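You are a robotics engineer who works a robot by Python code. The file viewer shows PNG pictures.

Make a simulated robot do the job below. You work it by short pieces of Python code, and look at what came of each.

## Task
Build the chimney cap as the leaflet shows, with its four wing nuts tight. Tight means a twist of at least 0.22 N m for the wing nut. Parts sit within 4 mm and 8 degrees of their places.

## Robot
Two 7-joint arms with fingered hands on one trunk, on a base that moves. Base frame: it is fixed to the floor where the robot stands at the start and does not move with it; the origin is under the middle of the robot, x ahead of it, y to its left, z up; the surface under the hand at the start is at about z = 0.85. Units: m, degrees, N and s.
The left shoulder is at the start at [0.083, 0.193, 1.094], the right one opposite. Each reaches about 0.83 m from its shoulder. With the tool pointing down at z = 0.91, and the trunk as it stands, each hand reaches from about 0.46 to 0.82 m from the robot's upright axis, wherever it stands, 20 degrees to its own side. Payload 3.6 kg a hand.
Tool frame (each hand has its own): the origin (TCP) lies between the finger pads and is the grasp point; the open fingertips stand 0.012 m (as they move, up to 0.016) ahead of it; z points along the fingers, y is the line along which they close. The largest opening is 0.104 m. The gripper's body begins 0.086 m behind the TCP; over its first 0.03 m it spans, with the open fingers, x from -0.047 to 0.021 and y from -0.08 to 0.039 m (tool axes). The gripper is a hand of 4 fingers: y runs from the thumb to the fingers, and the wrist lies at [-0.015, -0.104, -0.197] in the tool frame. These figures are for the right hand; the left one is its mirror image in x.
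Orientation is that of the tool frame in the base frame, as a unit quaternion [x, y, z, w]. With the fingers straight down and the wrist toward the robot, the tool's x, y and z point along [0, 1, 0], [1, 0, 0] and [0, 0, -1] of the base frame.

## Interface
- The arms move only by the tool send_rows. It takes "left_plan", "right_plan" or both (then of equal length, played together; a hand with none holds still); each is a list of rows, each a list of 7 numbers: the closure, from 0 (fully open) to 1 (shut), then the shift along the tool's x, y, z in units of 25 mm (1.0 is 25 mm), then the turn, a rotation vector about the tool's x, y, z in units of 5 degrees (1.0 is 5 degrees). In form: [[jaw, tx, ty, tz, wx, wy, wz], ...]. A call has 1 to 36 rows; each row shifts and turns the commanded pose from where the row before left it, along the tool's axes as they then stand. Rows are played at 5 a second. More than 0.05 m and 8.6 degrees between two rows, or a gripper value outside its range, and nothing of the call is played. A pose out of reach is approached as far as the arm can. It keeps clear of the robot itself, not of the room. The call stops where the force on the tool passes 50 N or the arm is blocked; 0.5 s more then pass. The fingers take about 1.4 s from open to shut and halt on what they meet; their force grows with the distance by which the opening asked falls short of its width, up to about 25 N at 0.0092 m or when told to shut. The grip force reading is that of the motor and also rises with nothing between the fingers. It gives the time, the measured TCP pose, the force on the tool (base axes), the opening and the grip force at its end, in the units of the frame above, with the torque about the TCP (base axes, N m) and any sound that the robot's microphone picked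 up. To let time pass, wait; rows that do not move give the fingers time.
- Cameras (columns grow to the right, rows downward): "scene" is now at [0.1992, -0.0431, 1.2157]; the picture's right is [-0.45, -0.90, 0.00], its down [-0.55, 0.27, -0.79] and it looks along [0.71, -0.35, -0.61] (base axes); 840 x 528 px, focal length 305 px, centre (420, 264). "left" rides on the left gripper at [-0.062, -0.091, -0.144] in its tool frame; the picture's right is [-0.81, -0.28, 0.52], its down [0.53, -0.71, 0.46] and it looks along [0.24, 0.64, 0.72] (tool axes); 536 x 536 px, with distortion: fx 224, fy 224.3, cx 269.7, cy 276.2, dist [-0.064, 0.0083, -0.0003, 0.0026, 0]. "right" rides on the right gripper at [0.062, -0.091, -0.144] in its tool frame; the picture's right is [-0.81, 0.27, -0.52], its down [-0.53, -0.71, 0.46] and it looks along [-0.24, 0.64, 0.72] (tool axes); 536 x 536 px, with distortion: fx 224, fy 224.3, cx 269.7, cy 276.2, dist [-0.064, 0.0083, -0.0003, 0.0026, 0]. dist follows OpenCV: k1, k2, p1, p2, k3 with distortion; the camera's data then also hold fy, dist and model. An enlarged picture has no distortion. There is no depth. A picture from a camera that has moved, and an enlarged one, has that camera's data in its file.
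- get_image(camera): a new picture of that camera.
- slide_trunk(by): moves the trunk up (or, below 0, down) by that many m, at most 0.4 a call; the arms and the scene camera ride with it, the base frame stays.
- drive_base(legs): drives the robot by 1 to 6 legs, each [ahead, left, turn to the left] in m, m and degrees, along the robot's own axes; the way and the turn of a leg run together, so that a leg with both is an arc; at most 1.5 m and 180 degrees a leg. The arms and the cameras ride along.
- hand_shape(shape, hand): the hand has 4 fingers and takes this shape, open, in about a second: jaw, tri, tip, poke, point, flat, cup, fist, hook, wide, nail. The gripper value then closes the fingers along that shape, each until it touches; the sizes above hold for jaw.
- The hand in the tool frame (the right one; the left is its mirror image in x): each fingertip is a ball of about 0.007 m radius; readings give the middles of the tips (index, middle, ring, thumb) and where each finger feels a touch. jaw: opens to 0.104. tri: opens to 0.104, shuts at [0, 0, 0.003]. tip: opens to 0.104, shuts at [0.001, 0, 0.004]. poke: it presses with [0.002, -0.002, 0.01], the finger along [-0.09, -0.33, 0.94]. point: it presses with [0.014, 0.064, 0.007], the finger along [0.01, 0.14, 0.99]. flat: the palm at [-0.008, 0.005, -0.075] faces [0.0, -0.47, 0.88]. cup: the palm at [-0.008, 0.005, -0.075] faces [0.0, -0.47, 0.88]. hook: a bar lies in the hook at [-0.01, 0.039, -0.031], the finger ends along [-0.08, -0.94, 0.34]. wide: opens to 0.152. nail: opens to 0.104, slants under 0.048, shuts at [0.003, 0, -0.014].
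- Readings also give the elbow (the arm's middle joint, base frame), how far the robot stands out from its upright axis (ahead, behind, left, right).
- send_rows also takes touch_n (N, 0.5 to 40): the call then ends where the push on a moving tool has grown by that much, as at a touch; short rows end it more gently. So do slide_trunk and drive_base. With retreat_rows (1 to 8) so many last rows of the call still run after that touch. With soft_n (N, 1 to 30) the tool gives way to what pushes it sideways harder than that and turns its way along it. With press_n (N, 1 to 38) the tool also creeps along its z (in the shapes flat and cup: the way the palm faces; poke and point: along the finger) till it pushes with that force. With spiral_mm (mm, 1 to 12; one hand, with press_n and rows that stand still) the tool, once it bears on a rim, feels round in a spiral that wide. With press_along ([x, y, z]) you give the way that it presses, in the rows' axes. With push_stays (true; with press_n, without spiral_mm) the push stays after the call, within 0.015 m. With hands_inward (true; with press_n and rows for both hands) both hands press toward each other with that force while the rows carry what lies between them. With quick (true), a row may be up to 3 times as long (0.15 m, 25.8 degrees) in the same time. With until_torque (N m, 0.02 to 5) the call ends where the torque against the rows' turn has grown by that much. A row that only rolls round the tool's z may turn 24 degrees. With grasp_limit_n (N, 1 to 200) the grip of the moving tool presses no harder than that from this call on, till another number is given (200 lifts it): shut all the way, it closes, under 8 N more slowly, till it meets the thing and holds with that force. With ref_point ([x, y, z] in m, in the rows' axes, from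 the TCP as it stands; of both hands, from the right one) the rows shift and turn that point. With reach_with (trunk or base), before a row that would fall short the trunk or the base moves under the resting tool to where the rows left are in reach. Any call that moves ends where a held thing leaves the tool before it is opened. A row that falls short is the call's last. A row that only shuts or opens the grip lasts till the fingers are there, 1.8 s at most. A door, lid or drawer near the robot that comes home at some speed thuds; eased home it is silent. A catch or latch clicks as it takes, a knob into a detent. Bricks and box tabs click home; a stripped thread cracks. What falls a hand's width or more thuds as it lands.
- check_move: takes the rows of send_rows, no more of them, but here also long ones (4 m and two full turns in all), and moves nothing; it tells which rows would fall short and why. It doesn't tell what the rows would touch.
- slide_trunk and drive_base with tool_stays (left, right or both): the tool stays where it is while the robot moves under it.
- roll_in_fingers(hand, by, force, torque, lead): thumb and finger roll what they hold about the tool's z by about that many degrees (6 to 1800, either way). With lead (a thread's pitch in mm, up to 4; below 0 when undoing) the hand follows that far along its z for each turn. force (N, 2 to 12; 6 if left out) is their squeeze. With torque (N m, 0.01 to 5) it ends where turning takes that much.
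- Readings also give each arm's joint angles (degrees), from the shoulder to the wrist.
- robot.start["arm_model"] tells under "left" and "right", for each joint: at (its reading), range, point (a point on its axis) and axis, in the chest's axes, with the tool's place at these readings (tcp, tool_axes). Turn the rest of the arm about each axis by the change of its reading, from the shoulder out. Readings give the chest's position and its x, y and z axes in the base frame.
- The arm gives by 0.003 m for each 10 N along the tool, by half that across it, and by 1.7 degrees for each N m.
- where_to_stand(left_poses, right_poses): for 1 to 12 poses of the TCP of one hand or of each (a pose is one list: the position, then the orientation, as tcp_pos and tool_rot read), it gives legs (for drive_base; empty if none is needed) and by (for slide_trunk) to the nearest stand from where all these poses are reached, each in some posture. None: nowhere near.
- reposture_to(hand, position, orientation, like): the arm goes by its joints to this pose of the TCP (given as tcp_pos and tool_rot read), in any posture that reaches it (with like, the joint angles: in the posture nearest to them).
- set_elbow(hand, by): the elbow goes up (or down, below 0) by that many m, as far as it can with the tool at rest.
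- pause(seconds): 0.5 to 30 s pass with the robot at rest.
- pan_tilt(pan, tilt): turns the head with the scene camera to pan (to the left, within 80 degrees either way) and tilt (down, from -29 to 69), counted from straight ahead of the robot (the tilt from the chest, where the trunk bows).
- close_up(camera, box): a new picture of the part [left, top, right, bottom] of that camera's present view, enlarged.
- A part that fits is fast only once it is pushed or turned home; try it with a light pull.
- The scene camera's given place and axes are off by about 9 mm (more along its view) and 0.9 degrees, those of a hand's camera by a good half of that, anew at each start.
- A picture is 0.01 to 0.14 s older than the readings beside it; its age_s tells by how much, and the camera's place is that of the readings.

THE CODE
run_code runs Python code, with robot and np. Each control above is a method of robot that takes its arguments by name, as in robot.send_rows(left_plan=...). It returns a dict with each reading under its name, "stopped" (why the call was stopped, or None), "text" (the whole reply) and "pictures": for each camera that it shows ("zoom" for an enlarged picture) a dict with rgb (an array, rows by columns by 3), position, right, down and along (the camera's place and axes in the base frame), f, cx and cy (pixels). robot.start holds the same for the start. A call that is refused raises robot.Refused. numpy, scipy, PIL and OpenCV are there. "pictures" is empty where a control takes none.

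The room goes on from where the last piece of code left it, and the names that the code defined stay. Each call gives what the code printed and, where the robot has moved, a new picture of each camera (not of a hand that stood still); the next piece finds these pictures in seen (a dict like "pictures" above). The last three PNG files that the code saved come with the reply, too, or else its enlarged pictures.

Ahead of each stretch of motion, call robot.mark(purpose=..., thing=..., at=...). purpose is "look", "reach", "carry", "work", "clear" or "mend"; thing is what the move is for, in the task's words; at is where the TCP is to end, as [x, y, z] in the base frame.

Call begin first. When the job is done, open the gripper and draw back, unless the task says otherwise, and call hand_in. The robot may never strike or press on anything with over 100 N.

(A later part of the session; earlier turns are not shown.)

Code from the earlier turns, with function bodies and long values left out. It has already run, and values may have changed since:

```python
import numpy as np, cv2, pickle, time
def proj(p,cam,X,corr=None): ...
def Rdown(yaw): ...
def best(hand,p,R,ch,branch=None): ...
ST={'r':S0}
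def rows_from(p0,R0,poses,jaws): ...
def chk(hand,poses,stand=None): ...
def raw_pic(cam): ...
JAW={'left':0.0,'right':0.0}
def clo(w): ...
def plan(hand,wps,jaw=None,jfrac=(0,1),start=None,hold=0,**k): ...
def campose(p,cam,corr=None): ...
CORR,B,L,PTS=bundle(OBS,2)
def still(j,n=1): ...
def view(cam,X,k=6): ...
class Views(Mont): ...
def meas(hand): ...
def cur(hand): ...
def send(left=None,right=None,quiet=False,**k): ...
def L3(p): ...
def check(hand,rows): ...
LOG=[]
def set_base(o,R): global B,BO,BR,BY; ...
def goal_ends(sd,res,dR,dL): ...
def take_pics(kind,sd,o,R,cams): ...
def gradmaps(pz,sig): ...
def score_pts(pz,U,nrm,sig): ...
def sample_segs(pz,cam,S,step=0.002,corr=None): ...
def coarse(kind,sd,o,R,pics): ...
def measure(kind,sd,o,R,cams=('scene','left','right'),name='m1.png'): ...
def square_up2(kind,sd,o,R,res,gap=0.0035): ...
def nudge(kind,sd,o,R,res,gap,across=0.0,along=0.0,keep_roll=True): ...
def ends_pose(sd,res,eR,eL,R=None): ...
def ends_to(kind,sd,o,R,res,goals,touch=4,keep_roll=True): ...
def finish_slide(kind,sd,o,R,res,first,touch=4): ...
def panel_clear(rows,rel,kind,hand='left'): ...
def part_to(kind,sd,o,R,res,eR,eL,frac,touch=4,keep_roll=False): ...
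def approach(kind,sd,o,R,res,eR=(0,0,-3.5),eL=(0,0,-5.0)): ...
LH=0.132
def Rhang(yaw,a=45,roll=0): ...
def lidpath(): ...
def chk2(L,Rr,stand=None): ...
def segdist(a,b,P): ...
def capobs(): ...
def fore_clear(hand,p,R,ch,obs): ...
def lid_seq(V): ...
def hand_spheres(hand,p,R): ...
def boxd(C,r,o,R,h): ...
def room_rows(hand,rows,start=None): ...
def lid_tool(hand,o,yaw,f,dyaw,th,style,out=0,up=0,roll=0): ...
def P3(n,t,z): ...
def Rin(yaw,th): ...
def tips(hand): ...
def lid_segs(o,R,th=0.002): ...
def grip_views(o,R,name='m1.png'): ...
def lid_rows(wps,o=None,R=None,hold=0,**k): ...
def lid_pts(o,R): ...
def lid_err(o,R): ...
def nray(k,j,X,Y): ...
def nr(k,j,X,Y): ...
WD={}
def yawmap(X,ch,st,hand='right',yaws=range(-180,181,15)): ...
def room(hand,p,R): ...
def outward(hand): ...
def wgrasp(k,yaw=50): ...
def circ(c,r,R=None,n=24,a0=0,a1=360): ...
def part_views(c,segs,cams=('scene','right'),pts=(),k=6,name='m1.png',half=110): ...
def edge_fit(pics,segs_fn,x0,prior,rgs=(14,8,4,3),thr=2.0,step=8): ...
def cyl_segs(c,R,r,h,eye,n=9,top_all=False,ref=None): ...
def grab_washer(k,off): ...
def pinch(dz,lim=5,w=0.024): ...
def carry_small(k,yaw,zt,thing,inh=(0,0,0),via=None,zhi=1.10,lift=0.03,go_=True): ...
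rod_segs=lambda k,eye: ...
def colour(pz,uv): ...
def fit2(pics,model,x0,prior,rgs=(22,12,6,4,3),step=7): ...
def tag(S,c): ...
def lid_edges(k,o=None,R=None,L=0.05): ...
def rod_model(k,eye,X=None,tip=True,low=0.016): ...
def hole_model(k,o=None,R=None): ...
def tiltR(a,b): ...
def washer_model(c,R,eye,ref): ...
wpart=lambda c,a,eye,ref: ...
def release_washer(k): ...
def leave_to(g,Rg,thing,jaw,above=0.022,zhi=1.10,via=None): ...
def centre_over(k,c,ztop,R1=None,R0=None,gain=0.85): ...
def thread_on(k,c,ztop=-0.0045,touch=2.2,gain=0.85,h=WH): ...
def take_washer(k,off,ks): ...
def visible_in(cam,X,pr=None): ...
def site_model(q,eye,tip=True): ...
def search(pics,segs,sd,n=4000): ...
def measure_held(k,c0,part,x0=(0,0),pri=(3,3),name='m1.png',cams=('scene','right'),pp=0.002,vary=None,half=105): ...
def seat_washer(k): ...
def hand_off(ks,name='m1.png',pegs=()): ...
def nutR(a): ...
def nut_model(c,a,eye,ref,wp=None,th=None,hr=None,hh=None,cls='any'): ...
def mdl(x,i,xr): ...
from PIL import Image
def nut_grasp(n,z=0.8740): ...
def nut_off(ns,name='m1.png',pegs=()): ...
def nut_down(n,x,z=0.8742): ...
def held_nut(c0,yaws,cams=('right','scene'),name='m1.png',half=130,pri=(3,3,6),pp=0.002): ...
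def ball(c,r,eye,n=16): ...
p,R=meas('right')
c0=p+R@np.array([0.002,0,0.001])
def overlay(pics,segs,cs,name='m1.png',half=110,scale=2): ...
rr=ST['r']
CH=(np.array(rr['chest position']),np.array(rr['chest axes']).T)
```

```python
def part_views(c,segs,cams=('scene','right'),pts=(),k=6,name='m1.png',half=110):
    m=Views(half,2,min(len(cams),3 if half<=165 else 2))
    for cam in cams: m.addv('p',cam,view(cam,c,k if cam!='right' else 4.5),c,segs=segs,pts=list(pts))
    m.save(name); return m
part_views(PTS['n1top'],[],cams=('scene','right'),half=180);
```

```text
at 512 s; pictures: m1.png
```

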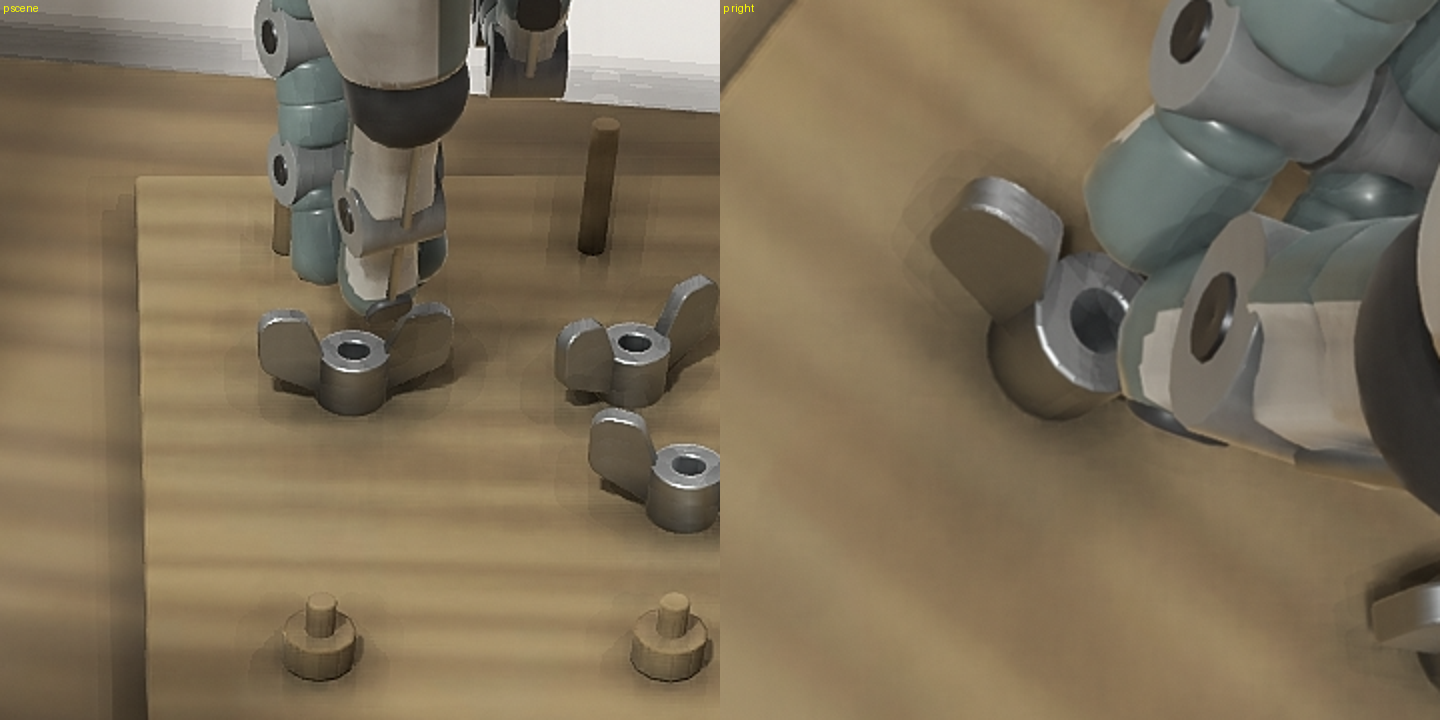

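```python
import re
for t_ in LOG[-42:]:
    if not t_: continue
    g_=lambda k:(re.search(r'^'+k+r': (.*)$',t_,re.M) or [None,'-'])[1]
    if g_('right_touch')!='-' or 'left the tool' in t_: print(g_('clock'),g_('right_tcp_pos'),'w',g_('right_width'),'f',g_('right_finger_force'),'F',g_('right_mean force'),'\n    tips',g_('right_fingertips'),'\n    touch',g_('right_touch'))
```

```text
429.4 [0.6969, -0.4486, 0.8741] w 0.0146 f 3.6 F [-0.14, -0.13, -0.04] 
    tips [[0.0085, 0.014, 0.0041], [-0.0078, 0.0143, 0.0039], [-0.026, -0.0056, -0.0605], [-0.0002, -0.0166, 0.0031]] 
    touch [[0.0043, 0.0094, 0.0041], [-0.0052, 0.0109, 0.0032], -, [0.0014, -0.0101, 0.003]]
433.5 [0.59, -0.2643, 1.0694] w 0.016 f 4.0 F [-0.5, -0.26, -0.16] 
    tips [[0.0098, 0.0155, 0.003], [-0.0078, 0.0143, 0.0039], [-0.025, -0.0066, -0.062], [-0.0005, -0.0146, 0.0026]] 
    touch [[0.0049, 0.0118, 0.0026], [-0.0051, 0.01, 0.0045], -, [0.0006, -0.0086, 0.0025]]
434.9 [0.5888, -0.2677, 1.0623] w 0.016 f 3.0 F [0.36, 0.02, -0.17] 
    tips [[0.0098, 0.0155, 0.003], [-0.0078, 0.0143, 0.0039], [-0.025, -0.0066, -0.062], [-0.0005, -0.0146, 0.0026]] 
    touch [[0.0043, 0.0107, 0.0022], [-0.006, 0.0103, 0.0041], -, [0.0007, -0.0097, 0.0026]]
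436.7 [0.5859, -0.2651, 1.0611] w 0.013 f 4.6 F - 
    tips [[0.0092, 0.0149, 0.0037], [-0.0081, 0.0154, 0.0038], [-0.0247, -0.0049, -0.0635], [-0.0005, -0.0146, 0.0026]] 
    touch [[0.0044, 0.0106, 0.0038], [-0.0055, 0.0108, 0.0052], -, [0.0004, -0.0096, 0.0027]]
438.5 [0.5885, -0.266, 1.0528] w 0.014 f 3.1 F - 
    tips [[0.0092, 0.0149, 0.0037], [-0.0081, 0.013, 0.0052], [-0.0251, -0.0063, -0.0629], [-0.0005, -0.0146, 0.0026]] 
    touch [[0.0055, 0.0104, 0.0051], [-0.0056, 0.0106, 0.0051], -, [0.0, -0.0087, 0.0033]]
445.3 [0.7074, -0.3868, 0.8705] w 0.0312 f 0.0 F - 
    tips [[0.0092, 0.0226, 0.0033], [-0.0069, 0.0234, 0.0033], [-0.0257, -0.0067, -0.0565], [-0.0004, -0.0238, 0.0029]] 
    touch [-, -, -, [0.0024, -0.0285, 0.0121]]
446.3 [0.7073, -0.3863, 0.8723] w 0.0275 f 3.2 F - 
    tips [[0.009, 0.019, 0.0035], [-0.0083, 0.0196, 0.0027], [-0.0251, -0.0071, -0.0573], [-0.0001, -0.0173, 0.0014]] 
    touch -
448.0 [0.706, -0.3853, 0.8727] w 0.0164 f 5.4 F [-0.03, 0.21, 0.04] 
    tips [[0.0087, 0.0148, 0.0044], [-0.0088, 0.0168, 0.0049], [-0.0258, -0.0068, -0.0624], [0.0004, -0.0143, 0.002]] 
    touch [[0.0043, 0.0107, 0.0033], [-0.005, 0.0118, 0.0041], -, [0.0011, -0.0078, 0.0027]]
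452.5 [0.6387, -0.0848, 1.067] w 0.016 f 4.9 F [-0.47, -0.05, -0.02] 
    tips [[0.0088, 0.0139, 0.0039], [-0.0088, 0.0168, 0.0049], [-0.0252, -0.0044, -0.0639], [-0.0005, -0.0138, 0.0029]] 
    touch [[0.0052, 0.0105, 0.0044], [-0.0056, 0.0118, 0.0034], -, [-0.0006, -0.0085, 0.0028]]
453.7 [0.637, -0.0823, 1.0618] w 0.0148 f 4.7 F [-0.06, 0.33, -0.32] 
    tips [[0.0088, 0.0139, 0.0039], [-0.0088, 0.0168, 0.0049], [-0.0252, -0.0044, -0.0639], [0.0, -0.0137, 0.0036]] 
    touch [[0.0045, 0.0104, 0.0044], [-0.0063, 0.0124, 0.0047], -, [0.0003, -0.008, 0.0026]]
455.8 [0.6386, -0.0823, 1.0531] w 0.0143 f 5.0 F - 
    tips [[0.0088, 0.0139, 0.0039], [-0.009, 0.0149, 0.0038], [-0.0252, -0.0044, -0.0639], [0.0, -0.0137, 0.0036]] 
    touch [[0.0044, 0.01, 0.0046], [-0.0058, 0.0125, 0.004], -, [0.0012, -0.0074, 0.0026]]
465.5 [0.6864, -0.5143, 0.8732] w 0.0154 f 3.1 F [-0.04, 0.25, 0.04] 
    tips [[0.0093, 0.0134, 0.0035], [-0.0093, 0.0131, 0.0041], [-0.0251, -0.007, -0.0567], [-0.0008, -0.0178, 0.0026]] 
    touch [[0.0046, 0.009, 0.0044], [-0.0038, 0.009, 0.0036], -, [-0.0013, -0.0104, 0.0039]]
471.5 [0.4566, -0.0337, 1.0649] w 0.0145 f 3.3 F [0.0, -0.02, 0.06] 
    tips [[0.0093, 0.0134, 0.0035], [-0.0089, 0.0124, 0.0035], [-0.0253, -0.0063, -0.062], [-0.0001, -0.0167, 0.0026]] 
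    touch [[0.0063, 0.009, 0.0039], [-0.0047, 0.009, 0.004], -, [0.0, -0.0117, 0.003]]
472.7 [0.4598, -0.0292, 1.0639] w 0.0143 f 2.8 F [0.02, -0.29, -0.55] 
    tips [[0.0093, 0.0134, 0.0035], [-0.0096, 0.0123, 0.0039], [-0.0253, -0.0063, -0.062], [0.0013, -0.0171, 0.0028]] 
    touch [[0.0062, 0.0091, 0.0048], [-0.0038, 0.009, 0.0046], -, [0.0003, -0.0112, 0.0036]]
474.6 [0.4592, -0.0304, 1.0538] w 0.014 f 3.3 F - 
    tips [[0.0093, 0.0134, 0.0035], [-0.0089, 0.0125, 0.0035], [-0.0253, -0.0063, -0.062], [-0.0004, -0.0166, 0.0028]] 
    touch [[0.0058, 0.009, 0.004], [-0.0045, 0.009, 0.0044], -, [0.0007, -0.0107, 0.0026]]
485.0 [0.6767, -0.5769, 0.8749] w 0.0146 f 5.0 F [-0.04, 0.01, 0.22] 
    tips [[0.009, 0.0133, 0.0041], [-0.009, 0.0131, 0.0035], [-0.0249, -0.0076, -0.0585], [-0.0001, -0.0162, 0.0025]] 
    touch [[0.0051, 0.0088, 0.0036], [-0.0035, 0.0094, 0.0045], -, [0.0003, -0.0107, 0.0047]]
486.2 [0.6761, -0.5763, 0.8883] w 0.0116 f 5.0 F - 
    tips [[0.0082, 0.0086, 0.0034], [-0.0082, 0.0082, 0.0022], [-0.025, -0.0047, -0.0639], [0.0013, -0.0093, 0.0016]] 
    touch -
491.3 [0.6758, -0.578, 0.8728] w 0.0169 f 5.7 F [0.28, 0.36, 0.13] 
    tips [[0.0093, 0.0127, 0.0033], [-0.0093, 0.0129, 0.0036], [-0.0249, -0.0064, -0.0584], [0.0001, -0.0168, 0.003]] 
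    touch [[0.0048, 0.0086, 0.0031], [-0.0054, 0.0097, 0.0041], -, [0.0, -0.0111, 0.0034]]
492.5 [0.6767, -0.5777, 0.8799] w 0.0152 f 6.1 F - 
    tips [[0.0083, 0.013, 0.0031], [-0.0085, 0.0119, 0.0039], [-0.0259, -0.005, -0.0649], [0.0001, -0.0168, 0.003]] 
    touch [[0.0041, 0.0083, 0.0042], [-0.0054, 0.0085, 0.0044], -, [-0.0004, -0.0112, 0.003]]
497.7 [0.4045, -0.2131, 1.0669] w 0.0164 f 4.2 F [-0.08, 0.28, 0.03] 
    tips [[0.0083, 0.013, 0.0042], [-0.0101, 0.0132, 0.0042], [-0.0257, -0.0036, -0.0664], [0.0, -0.0161, 0.002]] 
    touch [[0.0063, 0.0091, 0.0043], [-0.0057, 0.0094, 0.0025], -, [-0.0003, -0.0107, 0.0023]]
498.6 [0.4035, -0.2139, 1.0633] w 0.0158 f 4.1 F [0.06, 0.07, -0.33] 
    tips [[0.0083, 0.013, 0.0042], [-0.0088, 0.0134, 0.0045], [-0.0244, -0.005, -0.0625], [0.0003, -0.0166, 0.0026]] 
    touch [[0.0043, 0.0092, 0.0035], [-0.0048, 0.0084, 0.004], -, [0.0005, -0.0108, 0.0029]]
500.5 [0.406, -0.2123, 1.0532] w 0.0158 f 4.4 F - 
    tips [[0.0083, 0.013, 0.0042], [-0.0088, 0.0134, 0.0045], [-0.0244, -0.005, -0.0625], [0.0003, -0.0166, 0.0026]] 
    touch [[0.005, 0.0089, 0.0045], [-0.0049, 0.0089, 0.0038], -, [-0.0004, -0.0108, 0.0027]]
510.8 [0.7853, -0.4124, 0.874] w 0.0056 f 4.8 F [-0.03, -0.12, 0.4] 
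    tips [[0.0093, 0.0124, 0.0039], [-0.0088, 0.0082, 0.0039], [-0.025, -0.0064, -0.0577], [-0.0007, -0.011, 0.0037]] 
    touch [[0.0068, 0.0066, 0.0041], [-0.0065, 0.0026, 0.0044], -, [0.0014, -0.0045, 0.0042]]
512.0 [0.7843, -0.4122, 0.8975] w 0.0001 f 5.8 F - 
    tips [[0.0088, 0.005, 0.0041], [-0.0076, 0.0038, 0.0033], [-0.0258, -0.0067, -0.0564], [0.0002, -0.0054, 0.0029]] 
    touch -
at 512 s; pictures: none, as the robot has not moved
```

```python
def nut_both(n,others=(),c0=None,yaws=None,name='m1.png'):
    """scene camera: the nut's true place (relative to nuts that did not move); hand camera: the offset of the arm"""
    c0=PTS[n+'top'] if c0 is None else c0; pz=view('scene',c0,6); eye=campose(pz,'scene')[0]; out={}
    for q in (n,)+tuple(others):
        cq=c0 if q==n else PTS[q+'top']; pz=view('scene',cq,6); bs=(-1e9,)
        for yw in (yaws if q==n and yaws is not None else [WD[q]]):
            d,sc=search([('scene',pz)],[[s[:2] for s in nut_model(cq,(0,0,yw),eye,None)]],np.array([0.003,0.003,0.00005]) if q==n else np.array([0.001,0.001,0.00005]))
            if sc>bs[0]: bs=(sc,d,yw)
        mdl=lambda x,i,xr:nut_model(cq+x[:3],(0,0,x[3]),eye,(cq+xr[:3],(0,0,xr[3])))
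        x,sd=fit2([('scene',pz)],mdl,np.r_[bs[1],bs[2]],[0.002,0.002,0.00005,5],rgs=(7,6,6)); out[q]=(cq+x[:3],x[3],pz,[s[:2] for s in mdl(x,0,x)]); print(q,np.round(x[:3]*1000,1),round(x[3],1))
    overlay([('scene',v[2]) for v in out.values()],[v[3] for v in out.values()],[v[0] for v in out.values()],name,half=70,scale=4); return out
o=nut_both('n1',('n3','n2'),yaws=np.arange(70,111,5))
```

```text
edges per picture {0: 46} within 1.5 px 37/46
n1 [ 3.4  0.8 -0. ] 84.6
edges per picture {0: 48} within 1.5 px 35/48
n3 [-0.5  0.  -0. ] 64.0
edges per picture {0: 44} within 1.5 px 39/44
n2 [ 0.1 -0.4 -0. ] 113.5
at 512 s; pictures: m1.png
```

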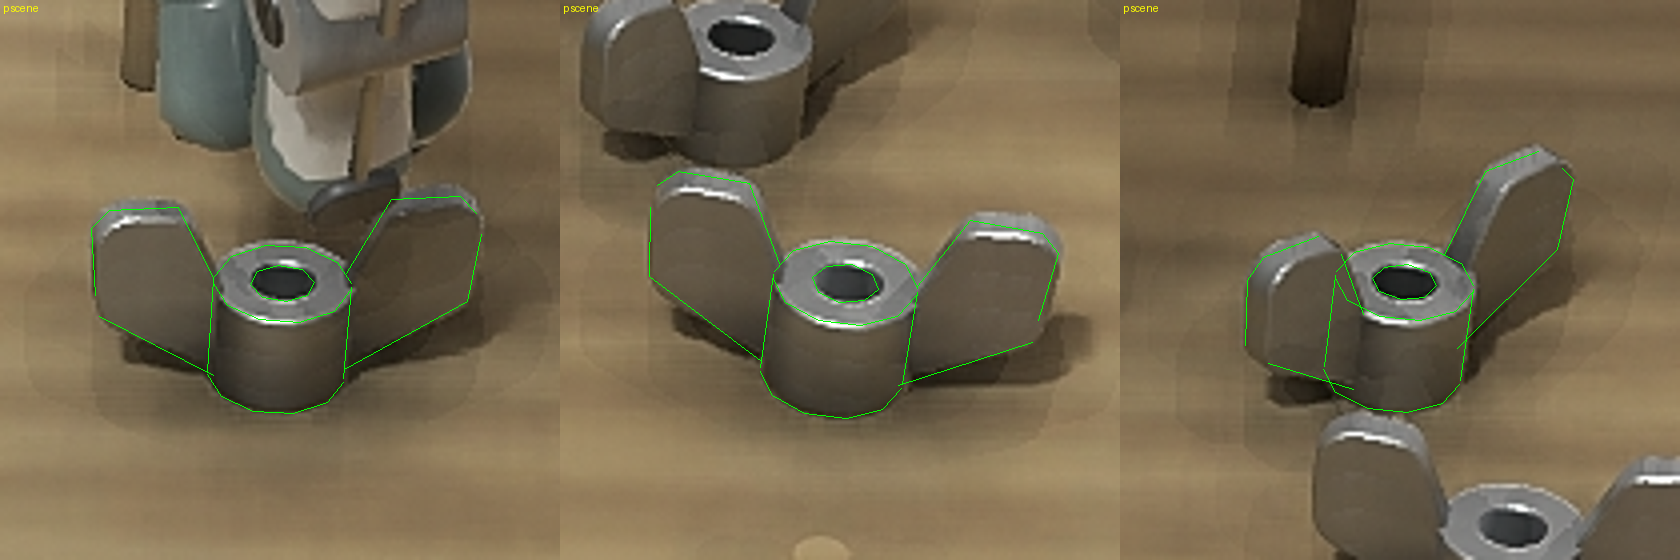

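```python
PTS['n1top']=PTS['n1top']+[0.0036,0.001,0]; WD['n1']=85.5
x=nut_off(['n1','n3','n2','n4'])
ZH=0.8698
def to_fingers(c,z=ZH):
    e=campose(raw_pic('right'),'right')[0]; p,R=meas('right')
    return e+(c-e)*(z-e[2])/(c[2]-e[2])+R@np.array([0.0016,0.0006,0])
print(to_fingers(PTS['n1top']+x[:3]),meas('right')[0])
```

```text
edges per picture {0: 89, 1: 105, 2: 83, 3: 95} within 1.5 px 262/372
offset mm [ 0.6 -0.8  0.6] wing turn [-3.1  0.6 -0.5 -1.1]
[ 0.7925 -0.4114  0.8698] [ 0.7843 -0.4122  0.8975]
at 512 s; pictures: m1.png
```

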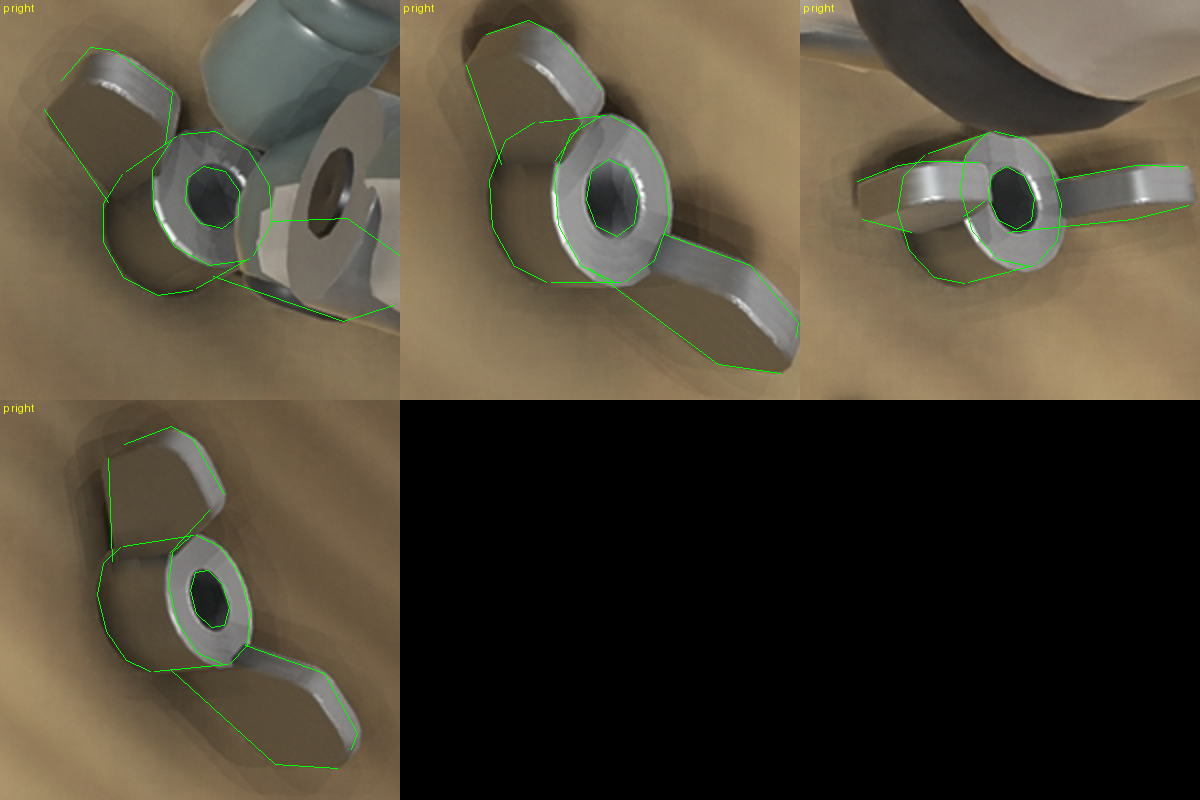

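```python
Rg=Rdown(-6); g=np.array([0.792,-0.4112,0.8706])-Rg@np.array([0,0.0014,0]); p,R=cur('right')
robot.mark(purpose='mend',thing='wing nut',at=L3(g))
a=(np.r_[g[:2],p[2]-0.004],Rg)
rows=plan('right',[a],jaw=clo(0.028),n=3,hold=1)
rows+=plan('right',[(g+[0,0,0.006],Rg)],start=a,v=0.005,acc=0.003,vend=0.002)
rows+=plan('right',[(g,Rg)],start=(g+[0,0,0.006],Rg),v=0.0015,acc=0.01,hold=2)
for rw in rows[4:]: rw[0]=clo(0.028)
r=send(right=rows,touch_n=1.5); print(r['right_fingertips'],r.get('right_touch'),'miss mm',np.round(Rg.T@(meas('right')[0]-g)*1000,1))
part_views(PTS['n1top'],[],cams=('scene','right'),half=130);
```

```text
stopped: stopped in row 10 (right hand): the force on the tool changed by as much as was asked; the commanded pose now lies on the row's line, as far along as the tool got clock 514.5 base [0.0187, -0.288, 36.1] chest [0.0527, -0.2605, 1.1953]
right p [0.7908, -0.4108, 0.8802] yaw -5.9 z [ 0.004 -0.002 -1.   ] F [0.6, 0.6, 0.1] T [-0.07, -0.02, 0.02] w 0.0271 grip 0.1 q [-42.3, 115.7, 34.5, 73.8, 69.7, -36.6, 70.4]
   right_touch : [None, [-0.0079, 0.0206, 0.0112], None, None]
   stopped in row 10 (right hand) : the force on the tool changed by as much as was asked; the commanded pose now lies on the row's line, as far along as the tool got
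[[0.0093, 0.0204, 0.0035], [-0.0091, 0.0212, 0.0037], [-0.025, -0.0074, -0.0558], [0.0004, -0.0218, 0.0019]] [None, [-0.0079, 0.0206, 0.0112], None, None] miss mm [ 0.3  0.2 -9.6]
at 514 s; pictures: scene, right, m1.png
```

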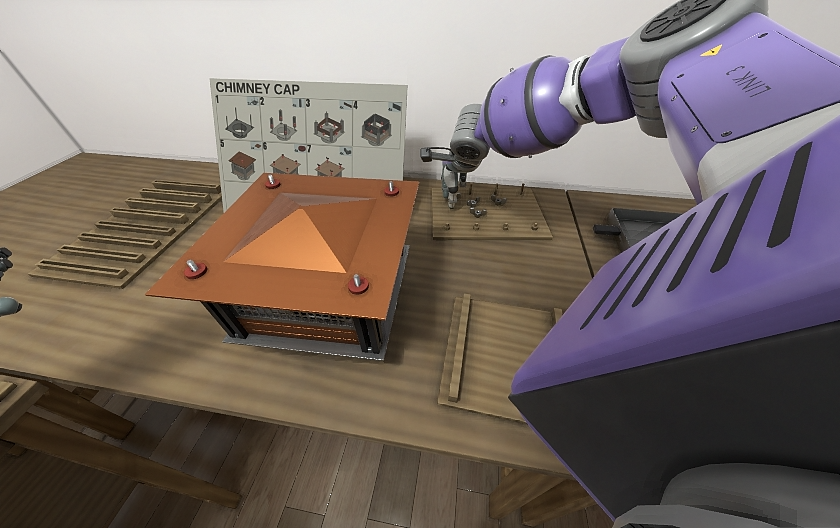

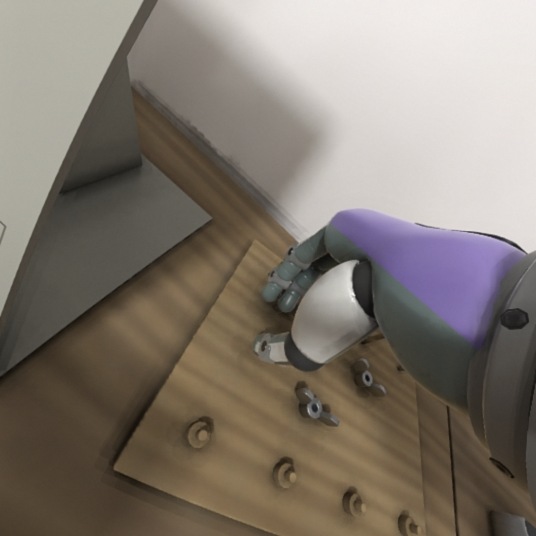

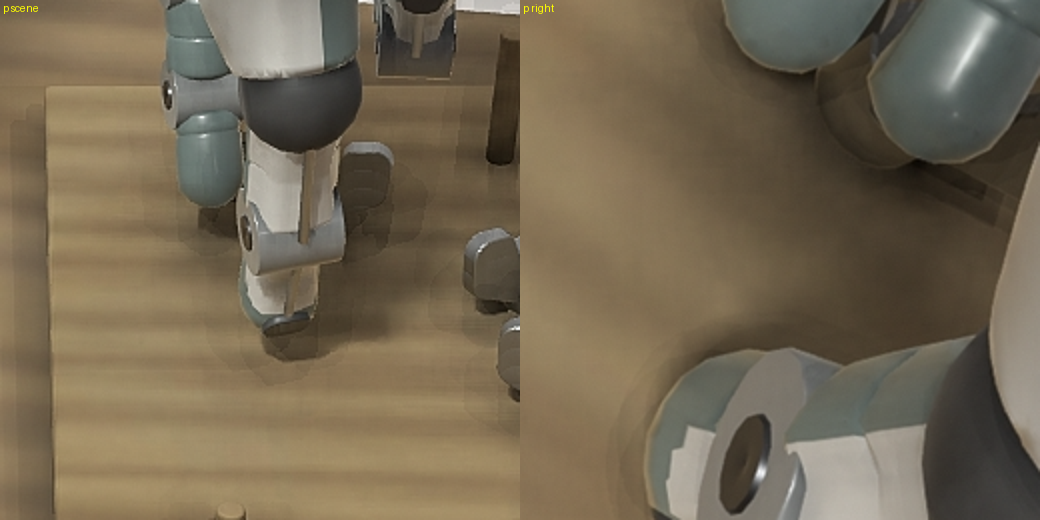

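```python
p,R=cur('right'); g=p+[0,0,0.024]
robot.mark(purpose='mend',thing='wing nut',at=L3(g))
r=send(right=plan('right',[(g,R)],v=0.008,acc=0.005,hold=2)); print(r['right_fingertips'],r.get('right_touch'))
c0=p+R@np.array([-0.008,0.021,0]); c0[2]=0.8725
part_views(c0,[],cams=('scene','right'),half=160);
```

```text
stopped: None clock 515.9 base [0.0187, -0.288, 36.1] chest [0.0528, -0.2606, 1.1953]
right p [0.7903, -0.4096, 0.9057] yaw -5.9 z [ 0.004 -0.002 -1.   ] F [0.4, -0.7, -0.7] T [0.0, 0.02, 0.03] w 0.0276 grip 0.2 q [-37.8, 114.2, 34.5, 75.5, 71.0, -40.1, 67.3]
   right_mean force : [-0.26, 0.02, 0.13]
[[0.0093, 0.0204, 0.0035], [-0.0091, 0.0212, 0.0037], [-0.025, -0.0074, -0.0558], [0.0004, -0.0218, 0.0019]] None
at 516 s; pictures: scene, right, m1.png
```

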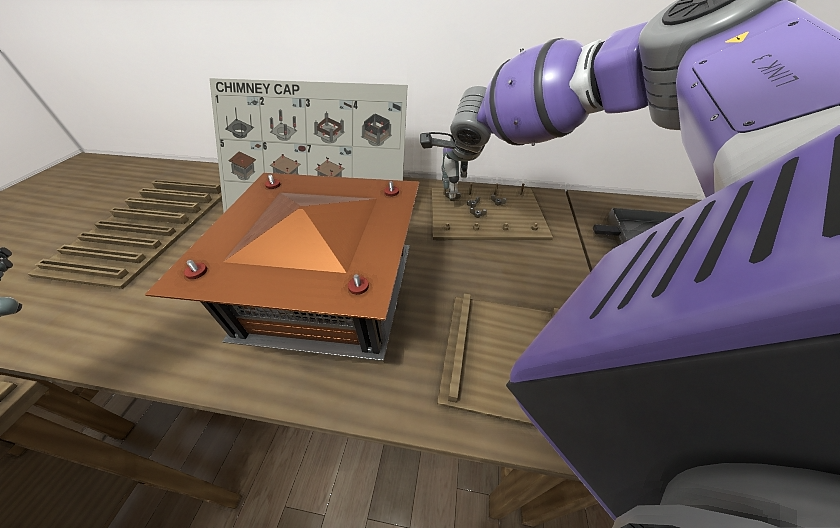

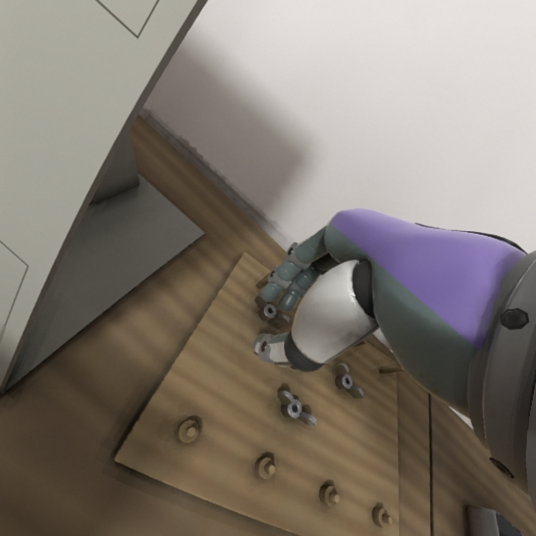

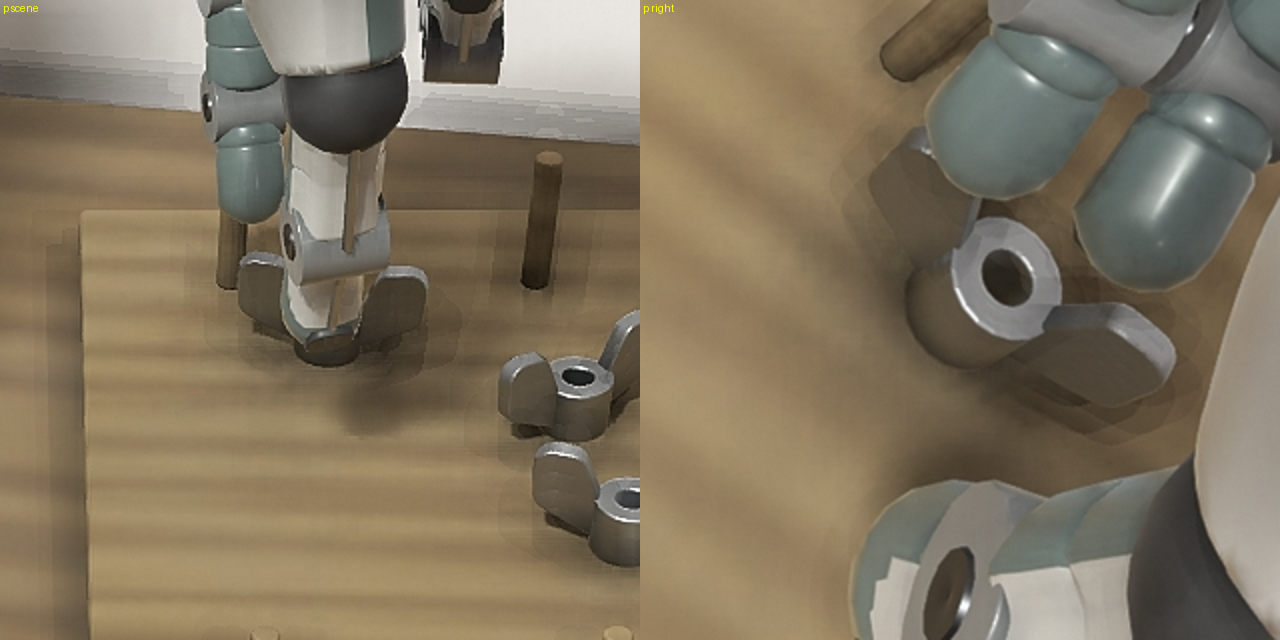

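```python
c0=np.array([0.810,-0.420,0.8725]); pz=view('right',c0,4.5); eye=campose(pz,'right')[0]; bs=(-1e9,)
for yw in np.arange(50,95,4):
    d,sc=search([('right',pz)],[[s[:2] for s in nut_model(c0,(0,0,yw),eye,None)]],np.array([0.004,0.004,0.00005]))
    if sc>bs[0]: bs=(sc,d,yw)
print(bs); PTS['n1top']=c0+bs[1]; WD['n1']=float(bs[2])
x=nut_off(['n1','n3','n4'])
print(PTS['n1top'],to_fingers(PTS['n1top']+x[:3],0.8692))
# the pegs behind the nuts
pz=view('scene',np.array([0.83,-0.47,0.87]),6); Image.fromarray(pz['rgb']).save('s.png')
for i in (1,2,3,4): print(i,np.round(proj(pz,'scene',np.r_[PTS['p%dtop'%i][:2],0.8615])),np.round(proj(pz,'scene',np.r_[PTS['p%dtop'%i][:2],0.8865])))
```

```text
(np.float64(82.94614487660304), array([ 0.008 , -0.0051,  0.    ]), np.int64(74))
edges per picture {0: 82, 1: 96, 2: 89} within 1.5 px 180/267
offset mm [ 0.2 -0.2  0.8] wing turn [-3.1  0.9  0.3]
[ 0.818  -0.4251  0.8725] [ 0.8215 -0.4257  0.8692]
1 [271. 274.] [274. 222.]
2 [423. 274.] [429. 222.]
3 [575. 274.] [585. 222.]
4 [728. 274.] [741. 222.]
at 516 s; pictures: m1.png, s.png
```

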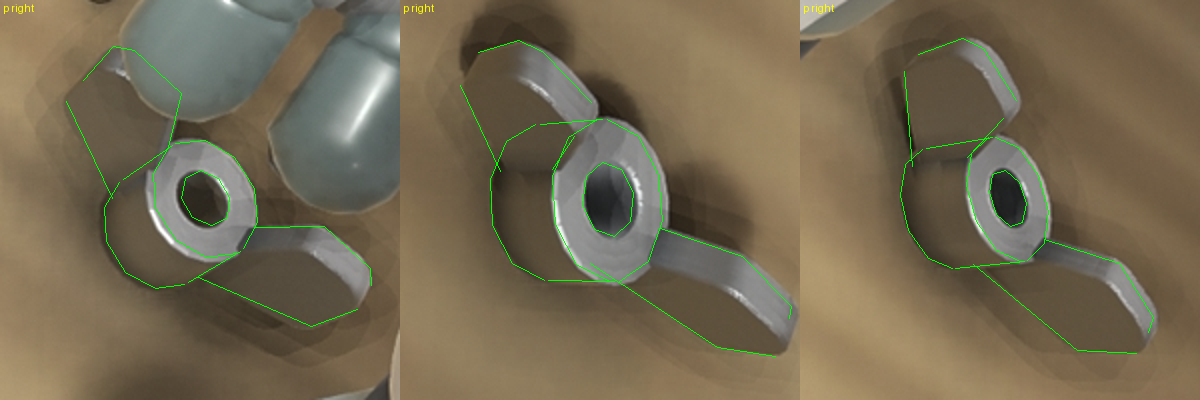

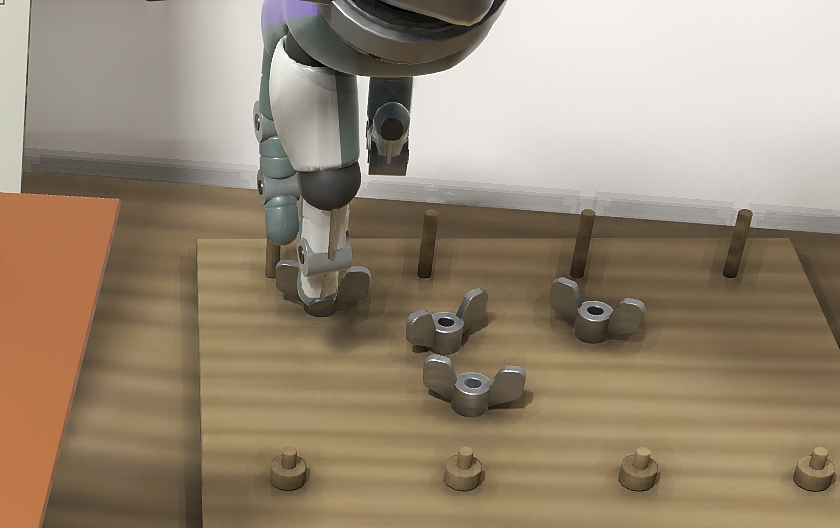

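```python
WD['n1']=72.0; Rg=Rdown(-18); g=np.array([0.8212,-0.4259,0.8704])-Rg@np.array([0,0.0014,0]); p,R=cur('right')
JAW['right']=clo(0.028)
robot.mark(purpose='mend',thing='wing nut',at=L3(g))
a=(np.r_[g[:2],0.898],Rg)
r=send(right=plan('right',[(np.r_[g[:2],p[2]],Rg),a],v=0.012,w=4,acc=0.005,blend=0.006,vend=0.003))
p,R=cur('right')
rows=plan('right',[(g+[0,0,0.005],Rg)],v=0.005,acc=0.004,vend=0.002)+plan('right',[(g,Rg)],start=(g+[0,0,0.005],Rg),v=0.0015,acc=0.01,hold=2)
r=send(right=rows,touch_n=2.0); print(r['right_fingertips'],r.get('right_touch'),'miss mm',np.round(Rg.T@(meas('right')[0]-g)*1000,1))
part_views(PTS['n1top'],[],cams=('scene','right'),half=130);
```

```text
stopped: None clock 517.5 base [0.0187, -0.288, 36.1] chest [0.0529, -0.2605, 1.1953]
right p [0.8182, -0.4272, 0.8976] yaw -18.1 z [-0.008  0.004 -1.   ] F [0.1, 0.9, 1.2] T [0.02, 0.0, 0.0] w 0.0276 grip 0.0 q [-45.3, 121.0, 36.2, 62.5, 79.0, -42.1, 71.5]
stopped: None clock 520.2 base [0.0187, -0.288, 36.1] chest [0.0527, -0.2606, 1.1953]
right p [0.8195, -0.4264, 0.8709] yaw -18.0 z [-0.005  0.004 -1.   ] F [0.1, 0.3, 0.0] T [-0.03, -0.01, -0.03] w 0.0276 grip 0.0 q [-50.2, 122.8, 36.3, 59.7, 79.5, -38.7, 73.2]
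   right_mean force : [0.08, -0.2, -0.01]
   right_touch : [[0.0102, 0.0219, 0.0127], None, None, None]
[[0.0093, 0.0204, 0.0035], [-0.0091, 0.0212, 0.0037], [-0.025, -0.0074, -0.0558], [0.0004, -0.0218, 0.0019]] [[0.0102, 0.0219, 0.0127], None, None, None] miss mm [-1.  -0.1 -0.5]
at 520 s; pictures: scene, right, m1.png
```

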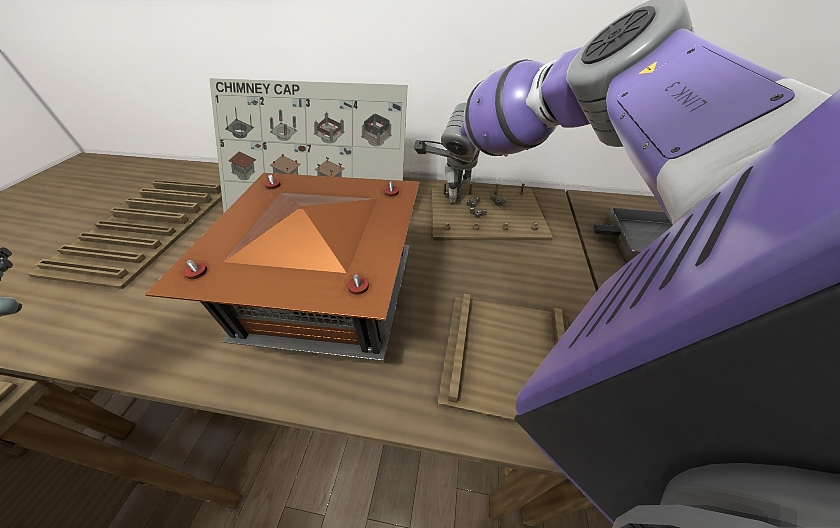

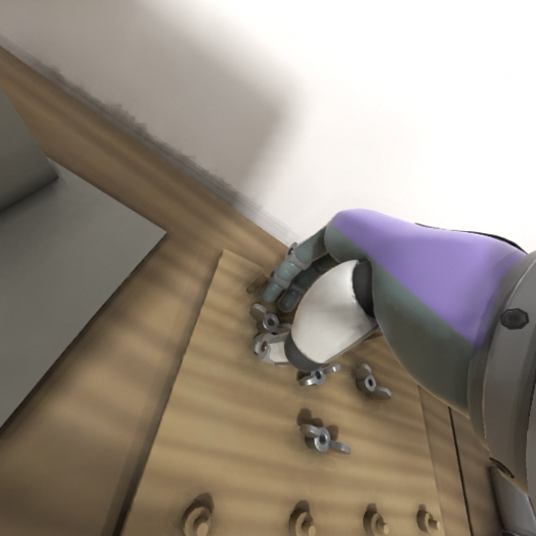

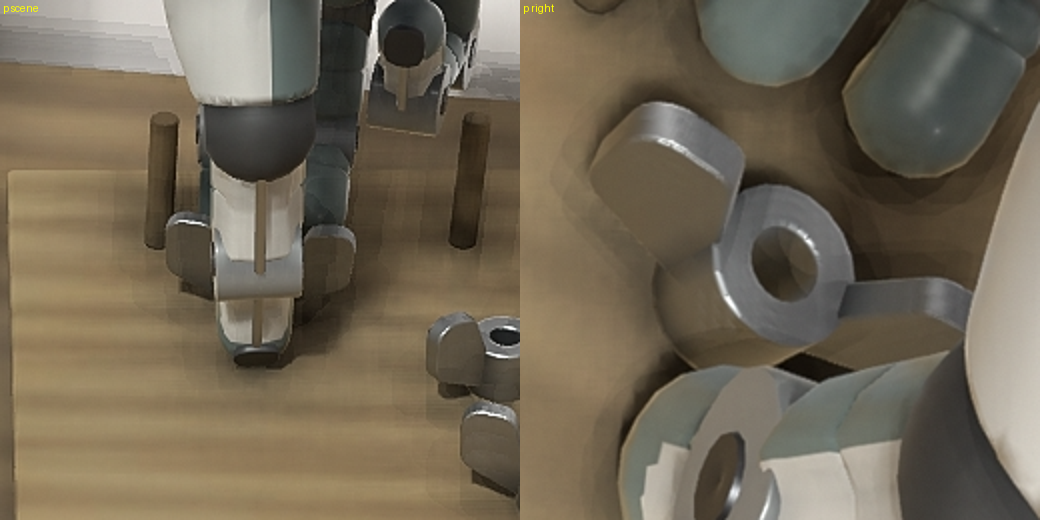

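```python
r=send(right=still(1.0,3),grasp_limit_n=7.5); print(r['right_fingertips'])
p,R=meas('right'); part_views(p,[],cams=('scene','right'),half=130);
```

```text
stopped: None clock 521.9 base [0.0187, -0.2881, 36.1] chest [0.0526, -0.2606, 1.1953]
right p [0.8194, -0.4267, 0.8711] yaw -18.0 z [-0.005  0.004 -1.   ] F [-0.1, -0.6, 0.6] T [0.0, 0.03, 0.02] w 0.004 grip 7.6 q [-50.1, 122.8, 36.3, 59.8, 79.5, -38.7, 73.3]
   right_mean force : [0.37, -0.24, 1.67]
   right_touch : [[0.0061, 0.0059, 0.0058], [-0.0042, 0.0032, 0.004], None, [0.0011, -0.0075, 0.0036]]
[[0.009, 0.0076, 0.0041], [-0.0092, 0.0064, 0.0039], [-0.0245, -0.007, -0.0597], [-0.0014, -0.0135, 0.0034]]
at 522 s; pictures: scene, right, m1.png
```

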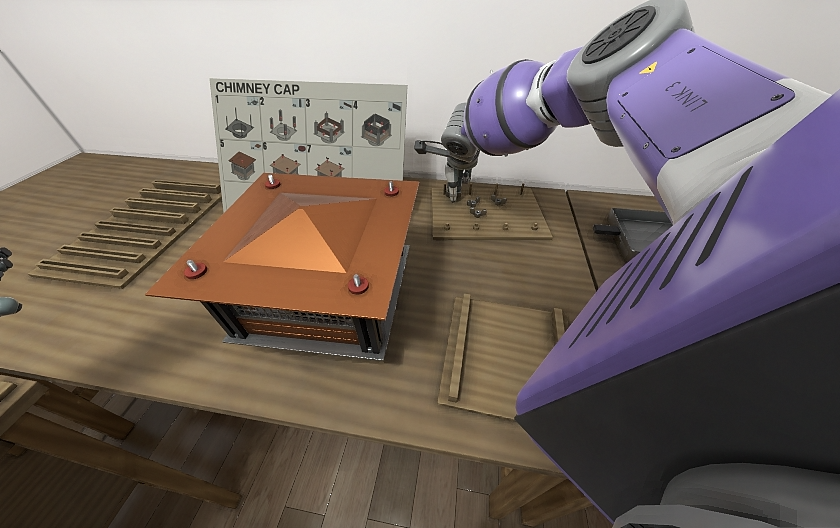

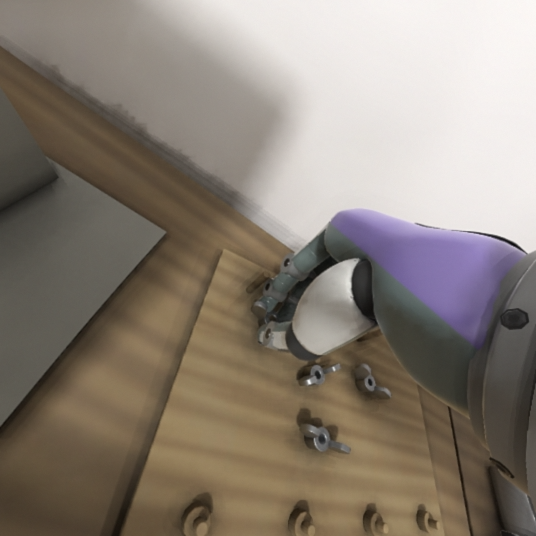

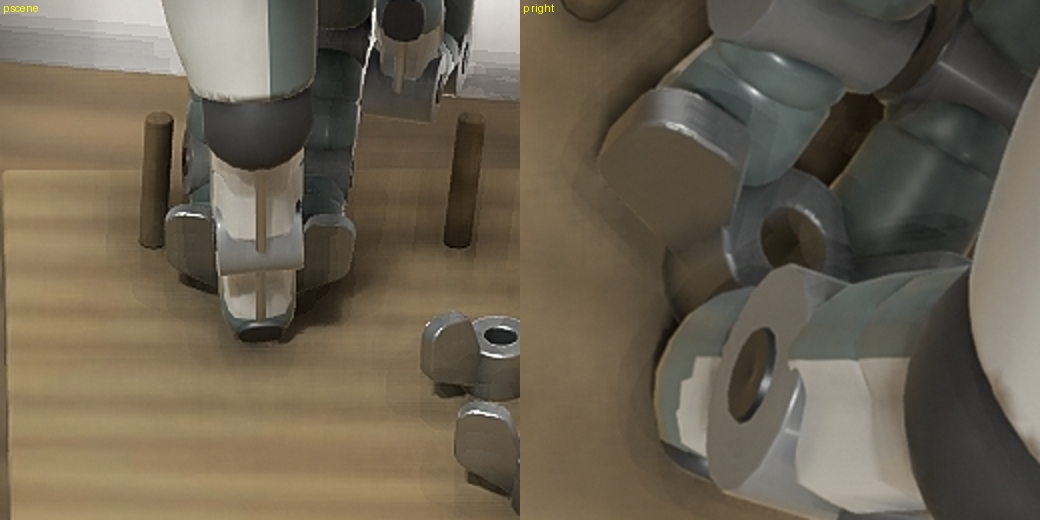

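```python
def carry_nut(k,yaw,zt,inh=(0,0),via=None,zhi=1.11,go_=True,yfrac=0.55):
    p,R=cur('right'); Rt=Rdown(yaw); t=np.r_[PTS['t'+k][:2],zt]-Rt@np.r_[inh[0],inh[1],0]
    d=t[:2]-p[:2]; d/=np.linalg.norm(d)
    e=next(s for s in np.arange(0,0.5,0.005) if np.abs((np.r_[p[:2]+s*d,0]-BO)@BR)[:2].max()<LH+0.065)
    y0=np.degrees(np.arctan2(R[1,1],R[0,1])); s0=(p+[0,0,0.006],R)
    rows=rows_from(p,R,[(p+[0,0,z],R) for z in (0.001,0.003,0.006)],[1.0]*3)
    wps=[(p+[0,0,0.05],R),(np.r_[p[:2]+max(e-0.01,0)*d,zhi],Rdown(y0+(yaw-y0)*yfrac))]+(via or [])+[(np.r_[t[:2],max(zhi-0.005,zt+0.025)],Rt),(t,Rt)]
    rows+=plan('right',wps,start=s0,v=0.032,acc=0.007,blend=[0.015,0.04]+[0.04]*len(via or [])+[0.018,0],hold=2)
    rm=room_rows('right',rows); print(len(rows),'room',rm[0].min(),rm[1][:-7].min(),rm[2].min(),rm[3].min())
    assert check('right',rows) and rm[[0,2,3]].min()>5
    if not go_: return rows
    robot.mark(purpose='carry',thing='wing nut',at=L3(t-[0,0,0.01]))
    r=send(right=rows); print(r['right_fingertips'],r['right_elbow']); assert not r['stopped']; return t,Rt
t,Rt=carry_nut('FR',110,1.0785,inh=(0.0,-0.001))
p,R=meas('right'); c0=p+R@np.array([0.0,-0.001,0.001]); cm=(c0+PTS['tFR'])/2
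part_views(cm,[],cams=('scene','right','left'),half=150);
```

```text
30 room 28 37 17 271
stopped: None clock 528.0 base [0.0187, -0.288, 36.1] chest [0.0526, -0.2605, 1.1926]
right p [0.5915, -0.2652, 1.0788] yaw 109.8 z [-0.     0.002 -1.   ] F [-0.4, 0.4, -0.1] T [-0.03, 0.01, -0.02] w 0.0041 grip 7.7 q [-22.6, 110.7, 53.5, 88.9, 135.6, -73.4, -62.2]
   right_mean force : [0.21, 0.14, 0.02]
   right_touch : [[0.0053, 0.0049, 0.0034], [-0.0055, 0.0059, 0.0043], None, [0.0002, -0.008, 0.0033]]
[[0.0083, 0.0078, 0.0041], [-0.0092, 0.0064, 0.0039], [-0.0247, -0.0045, -0.0659], [0.0003, -0.0134, 0.0031]] [0.4381, -0.5663, 1.253]
at 528 s; pictures: scene, right, m1.png
```

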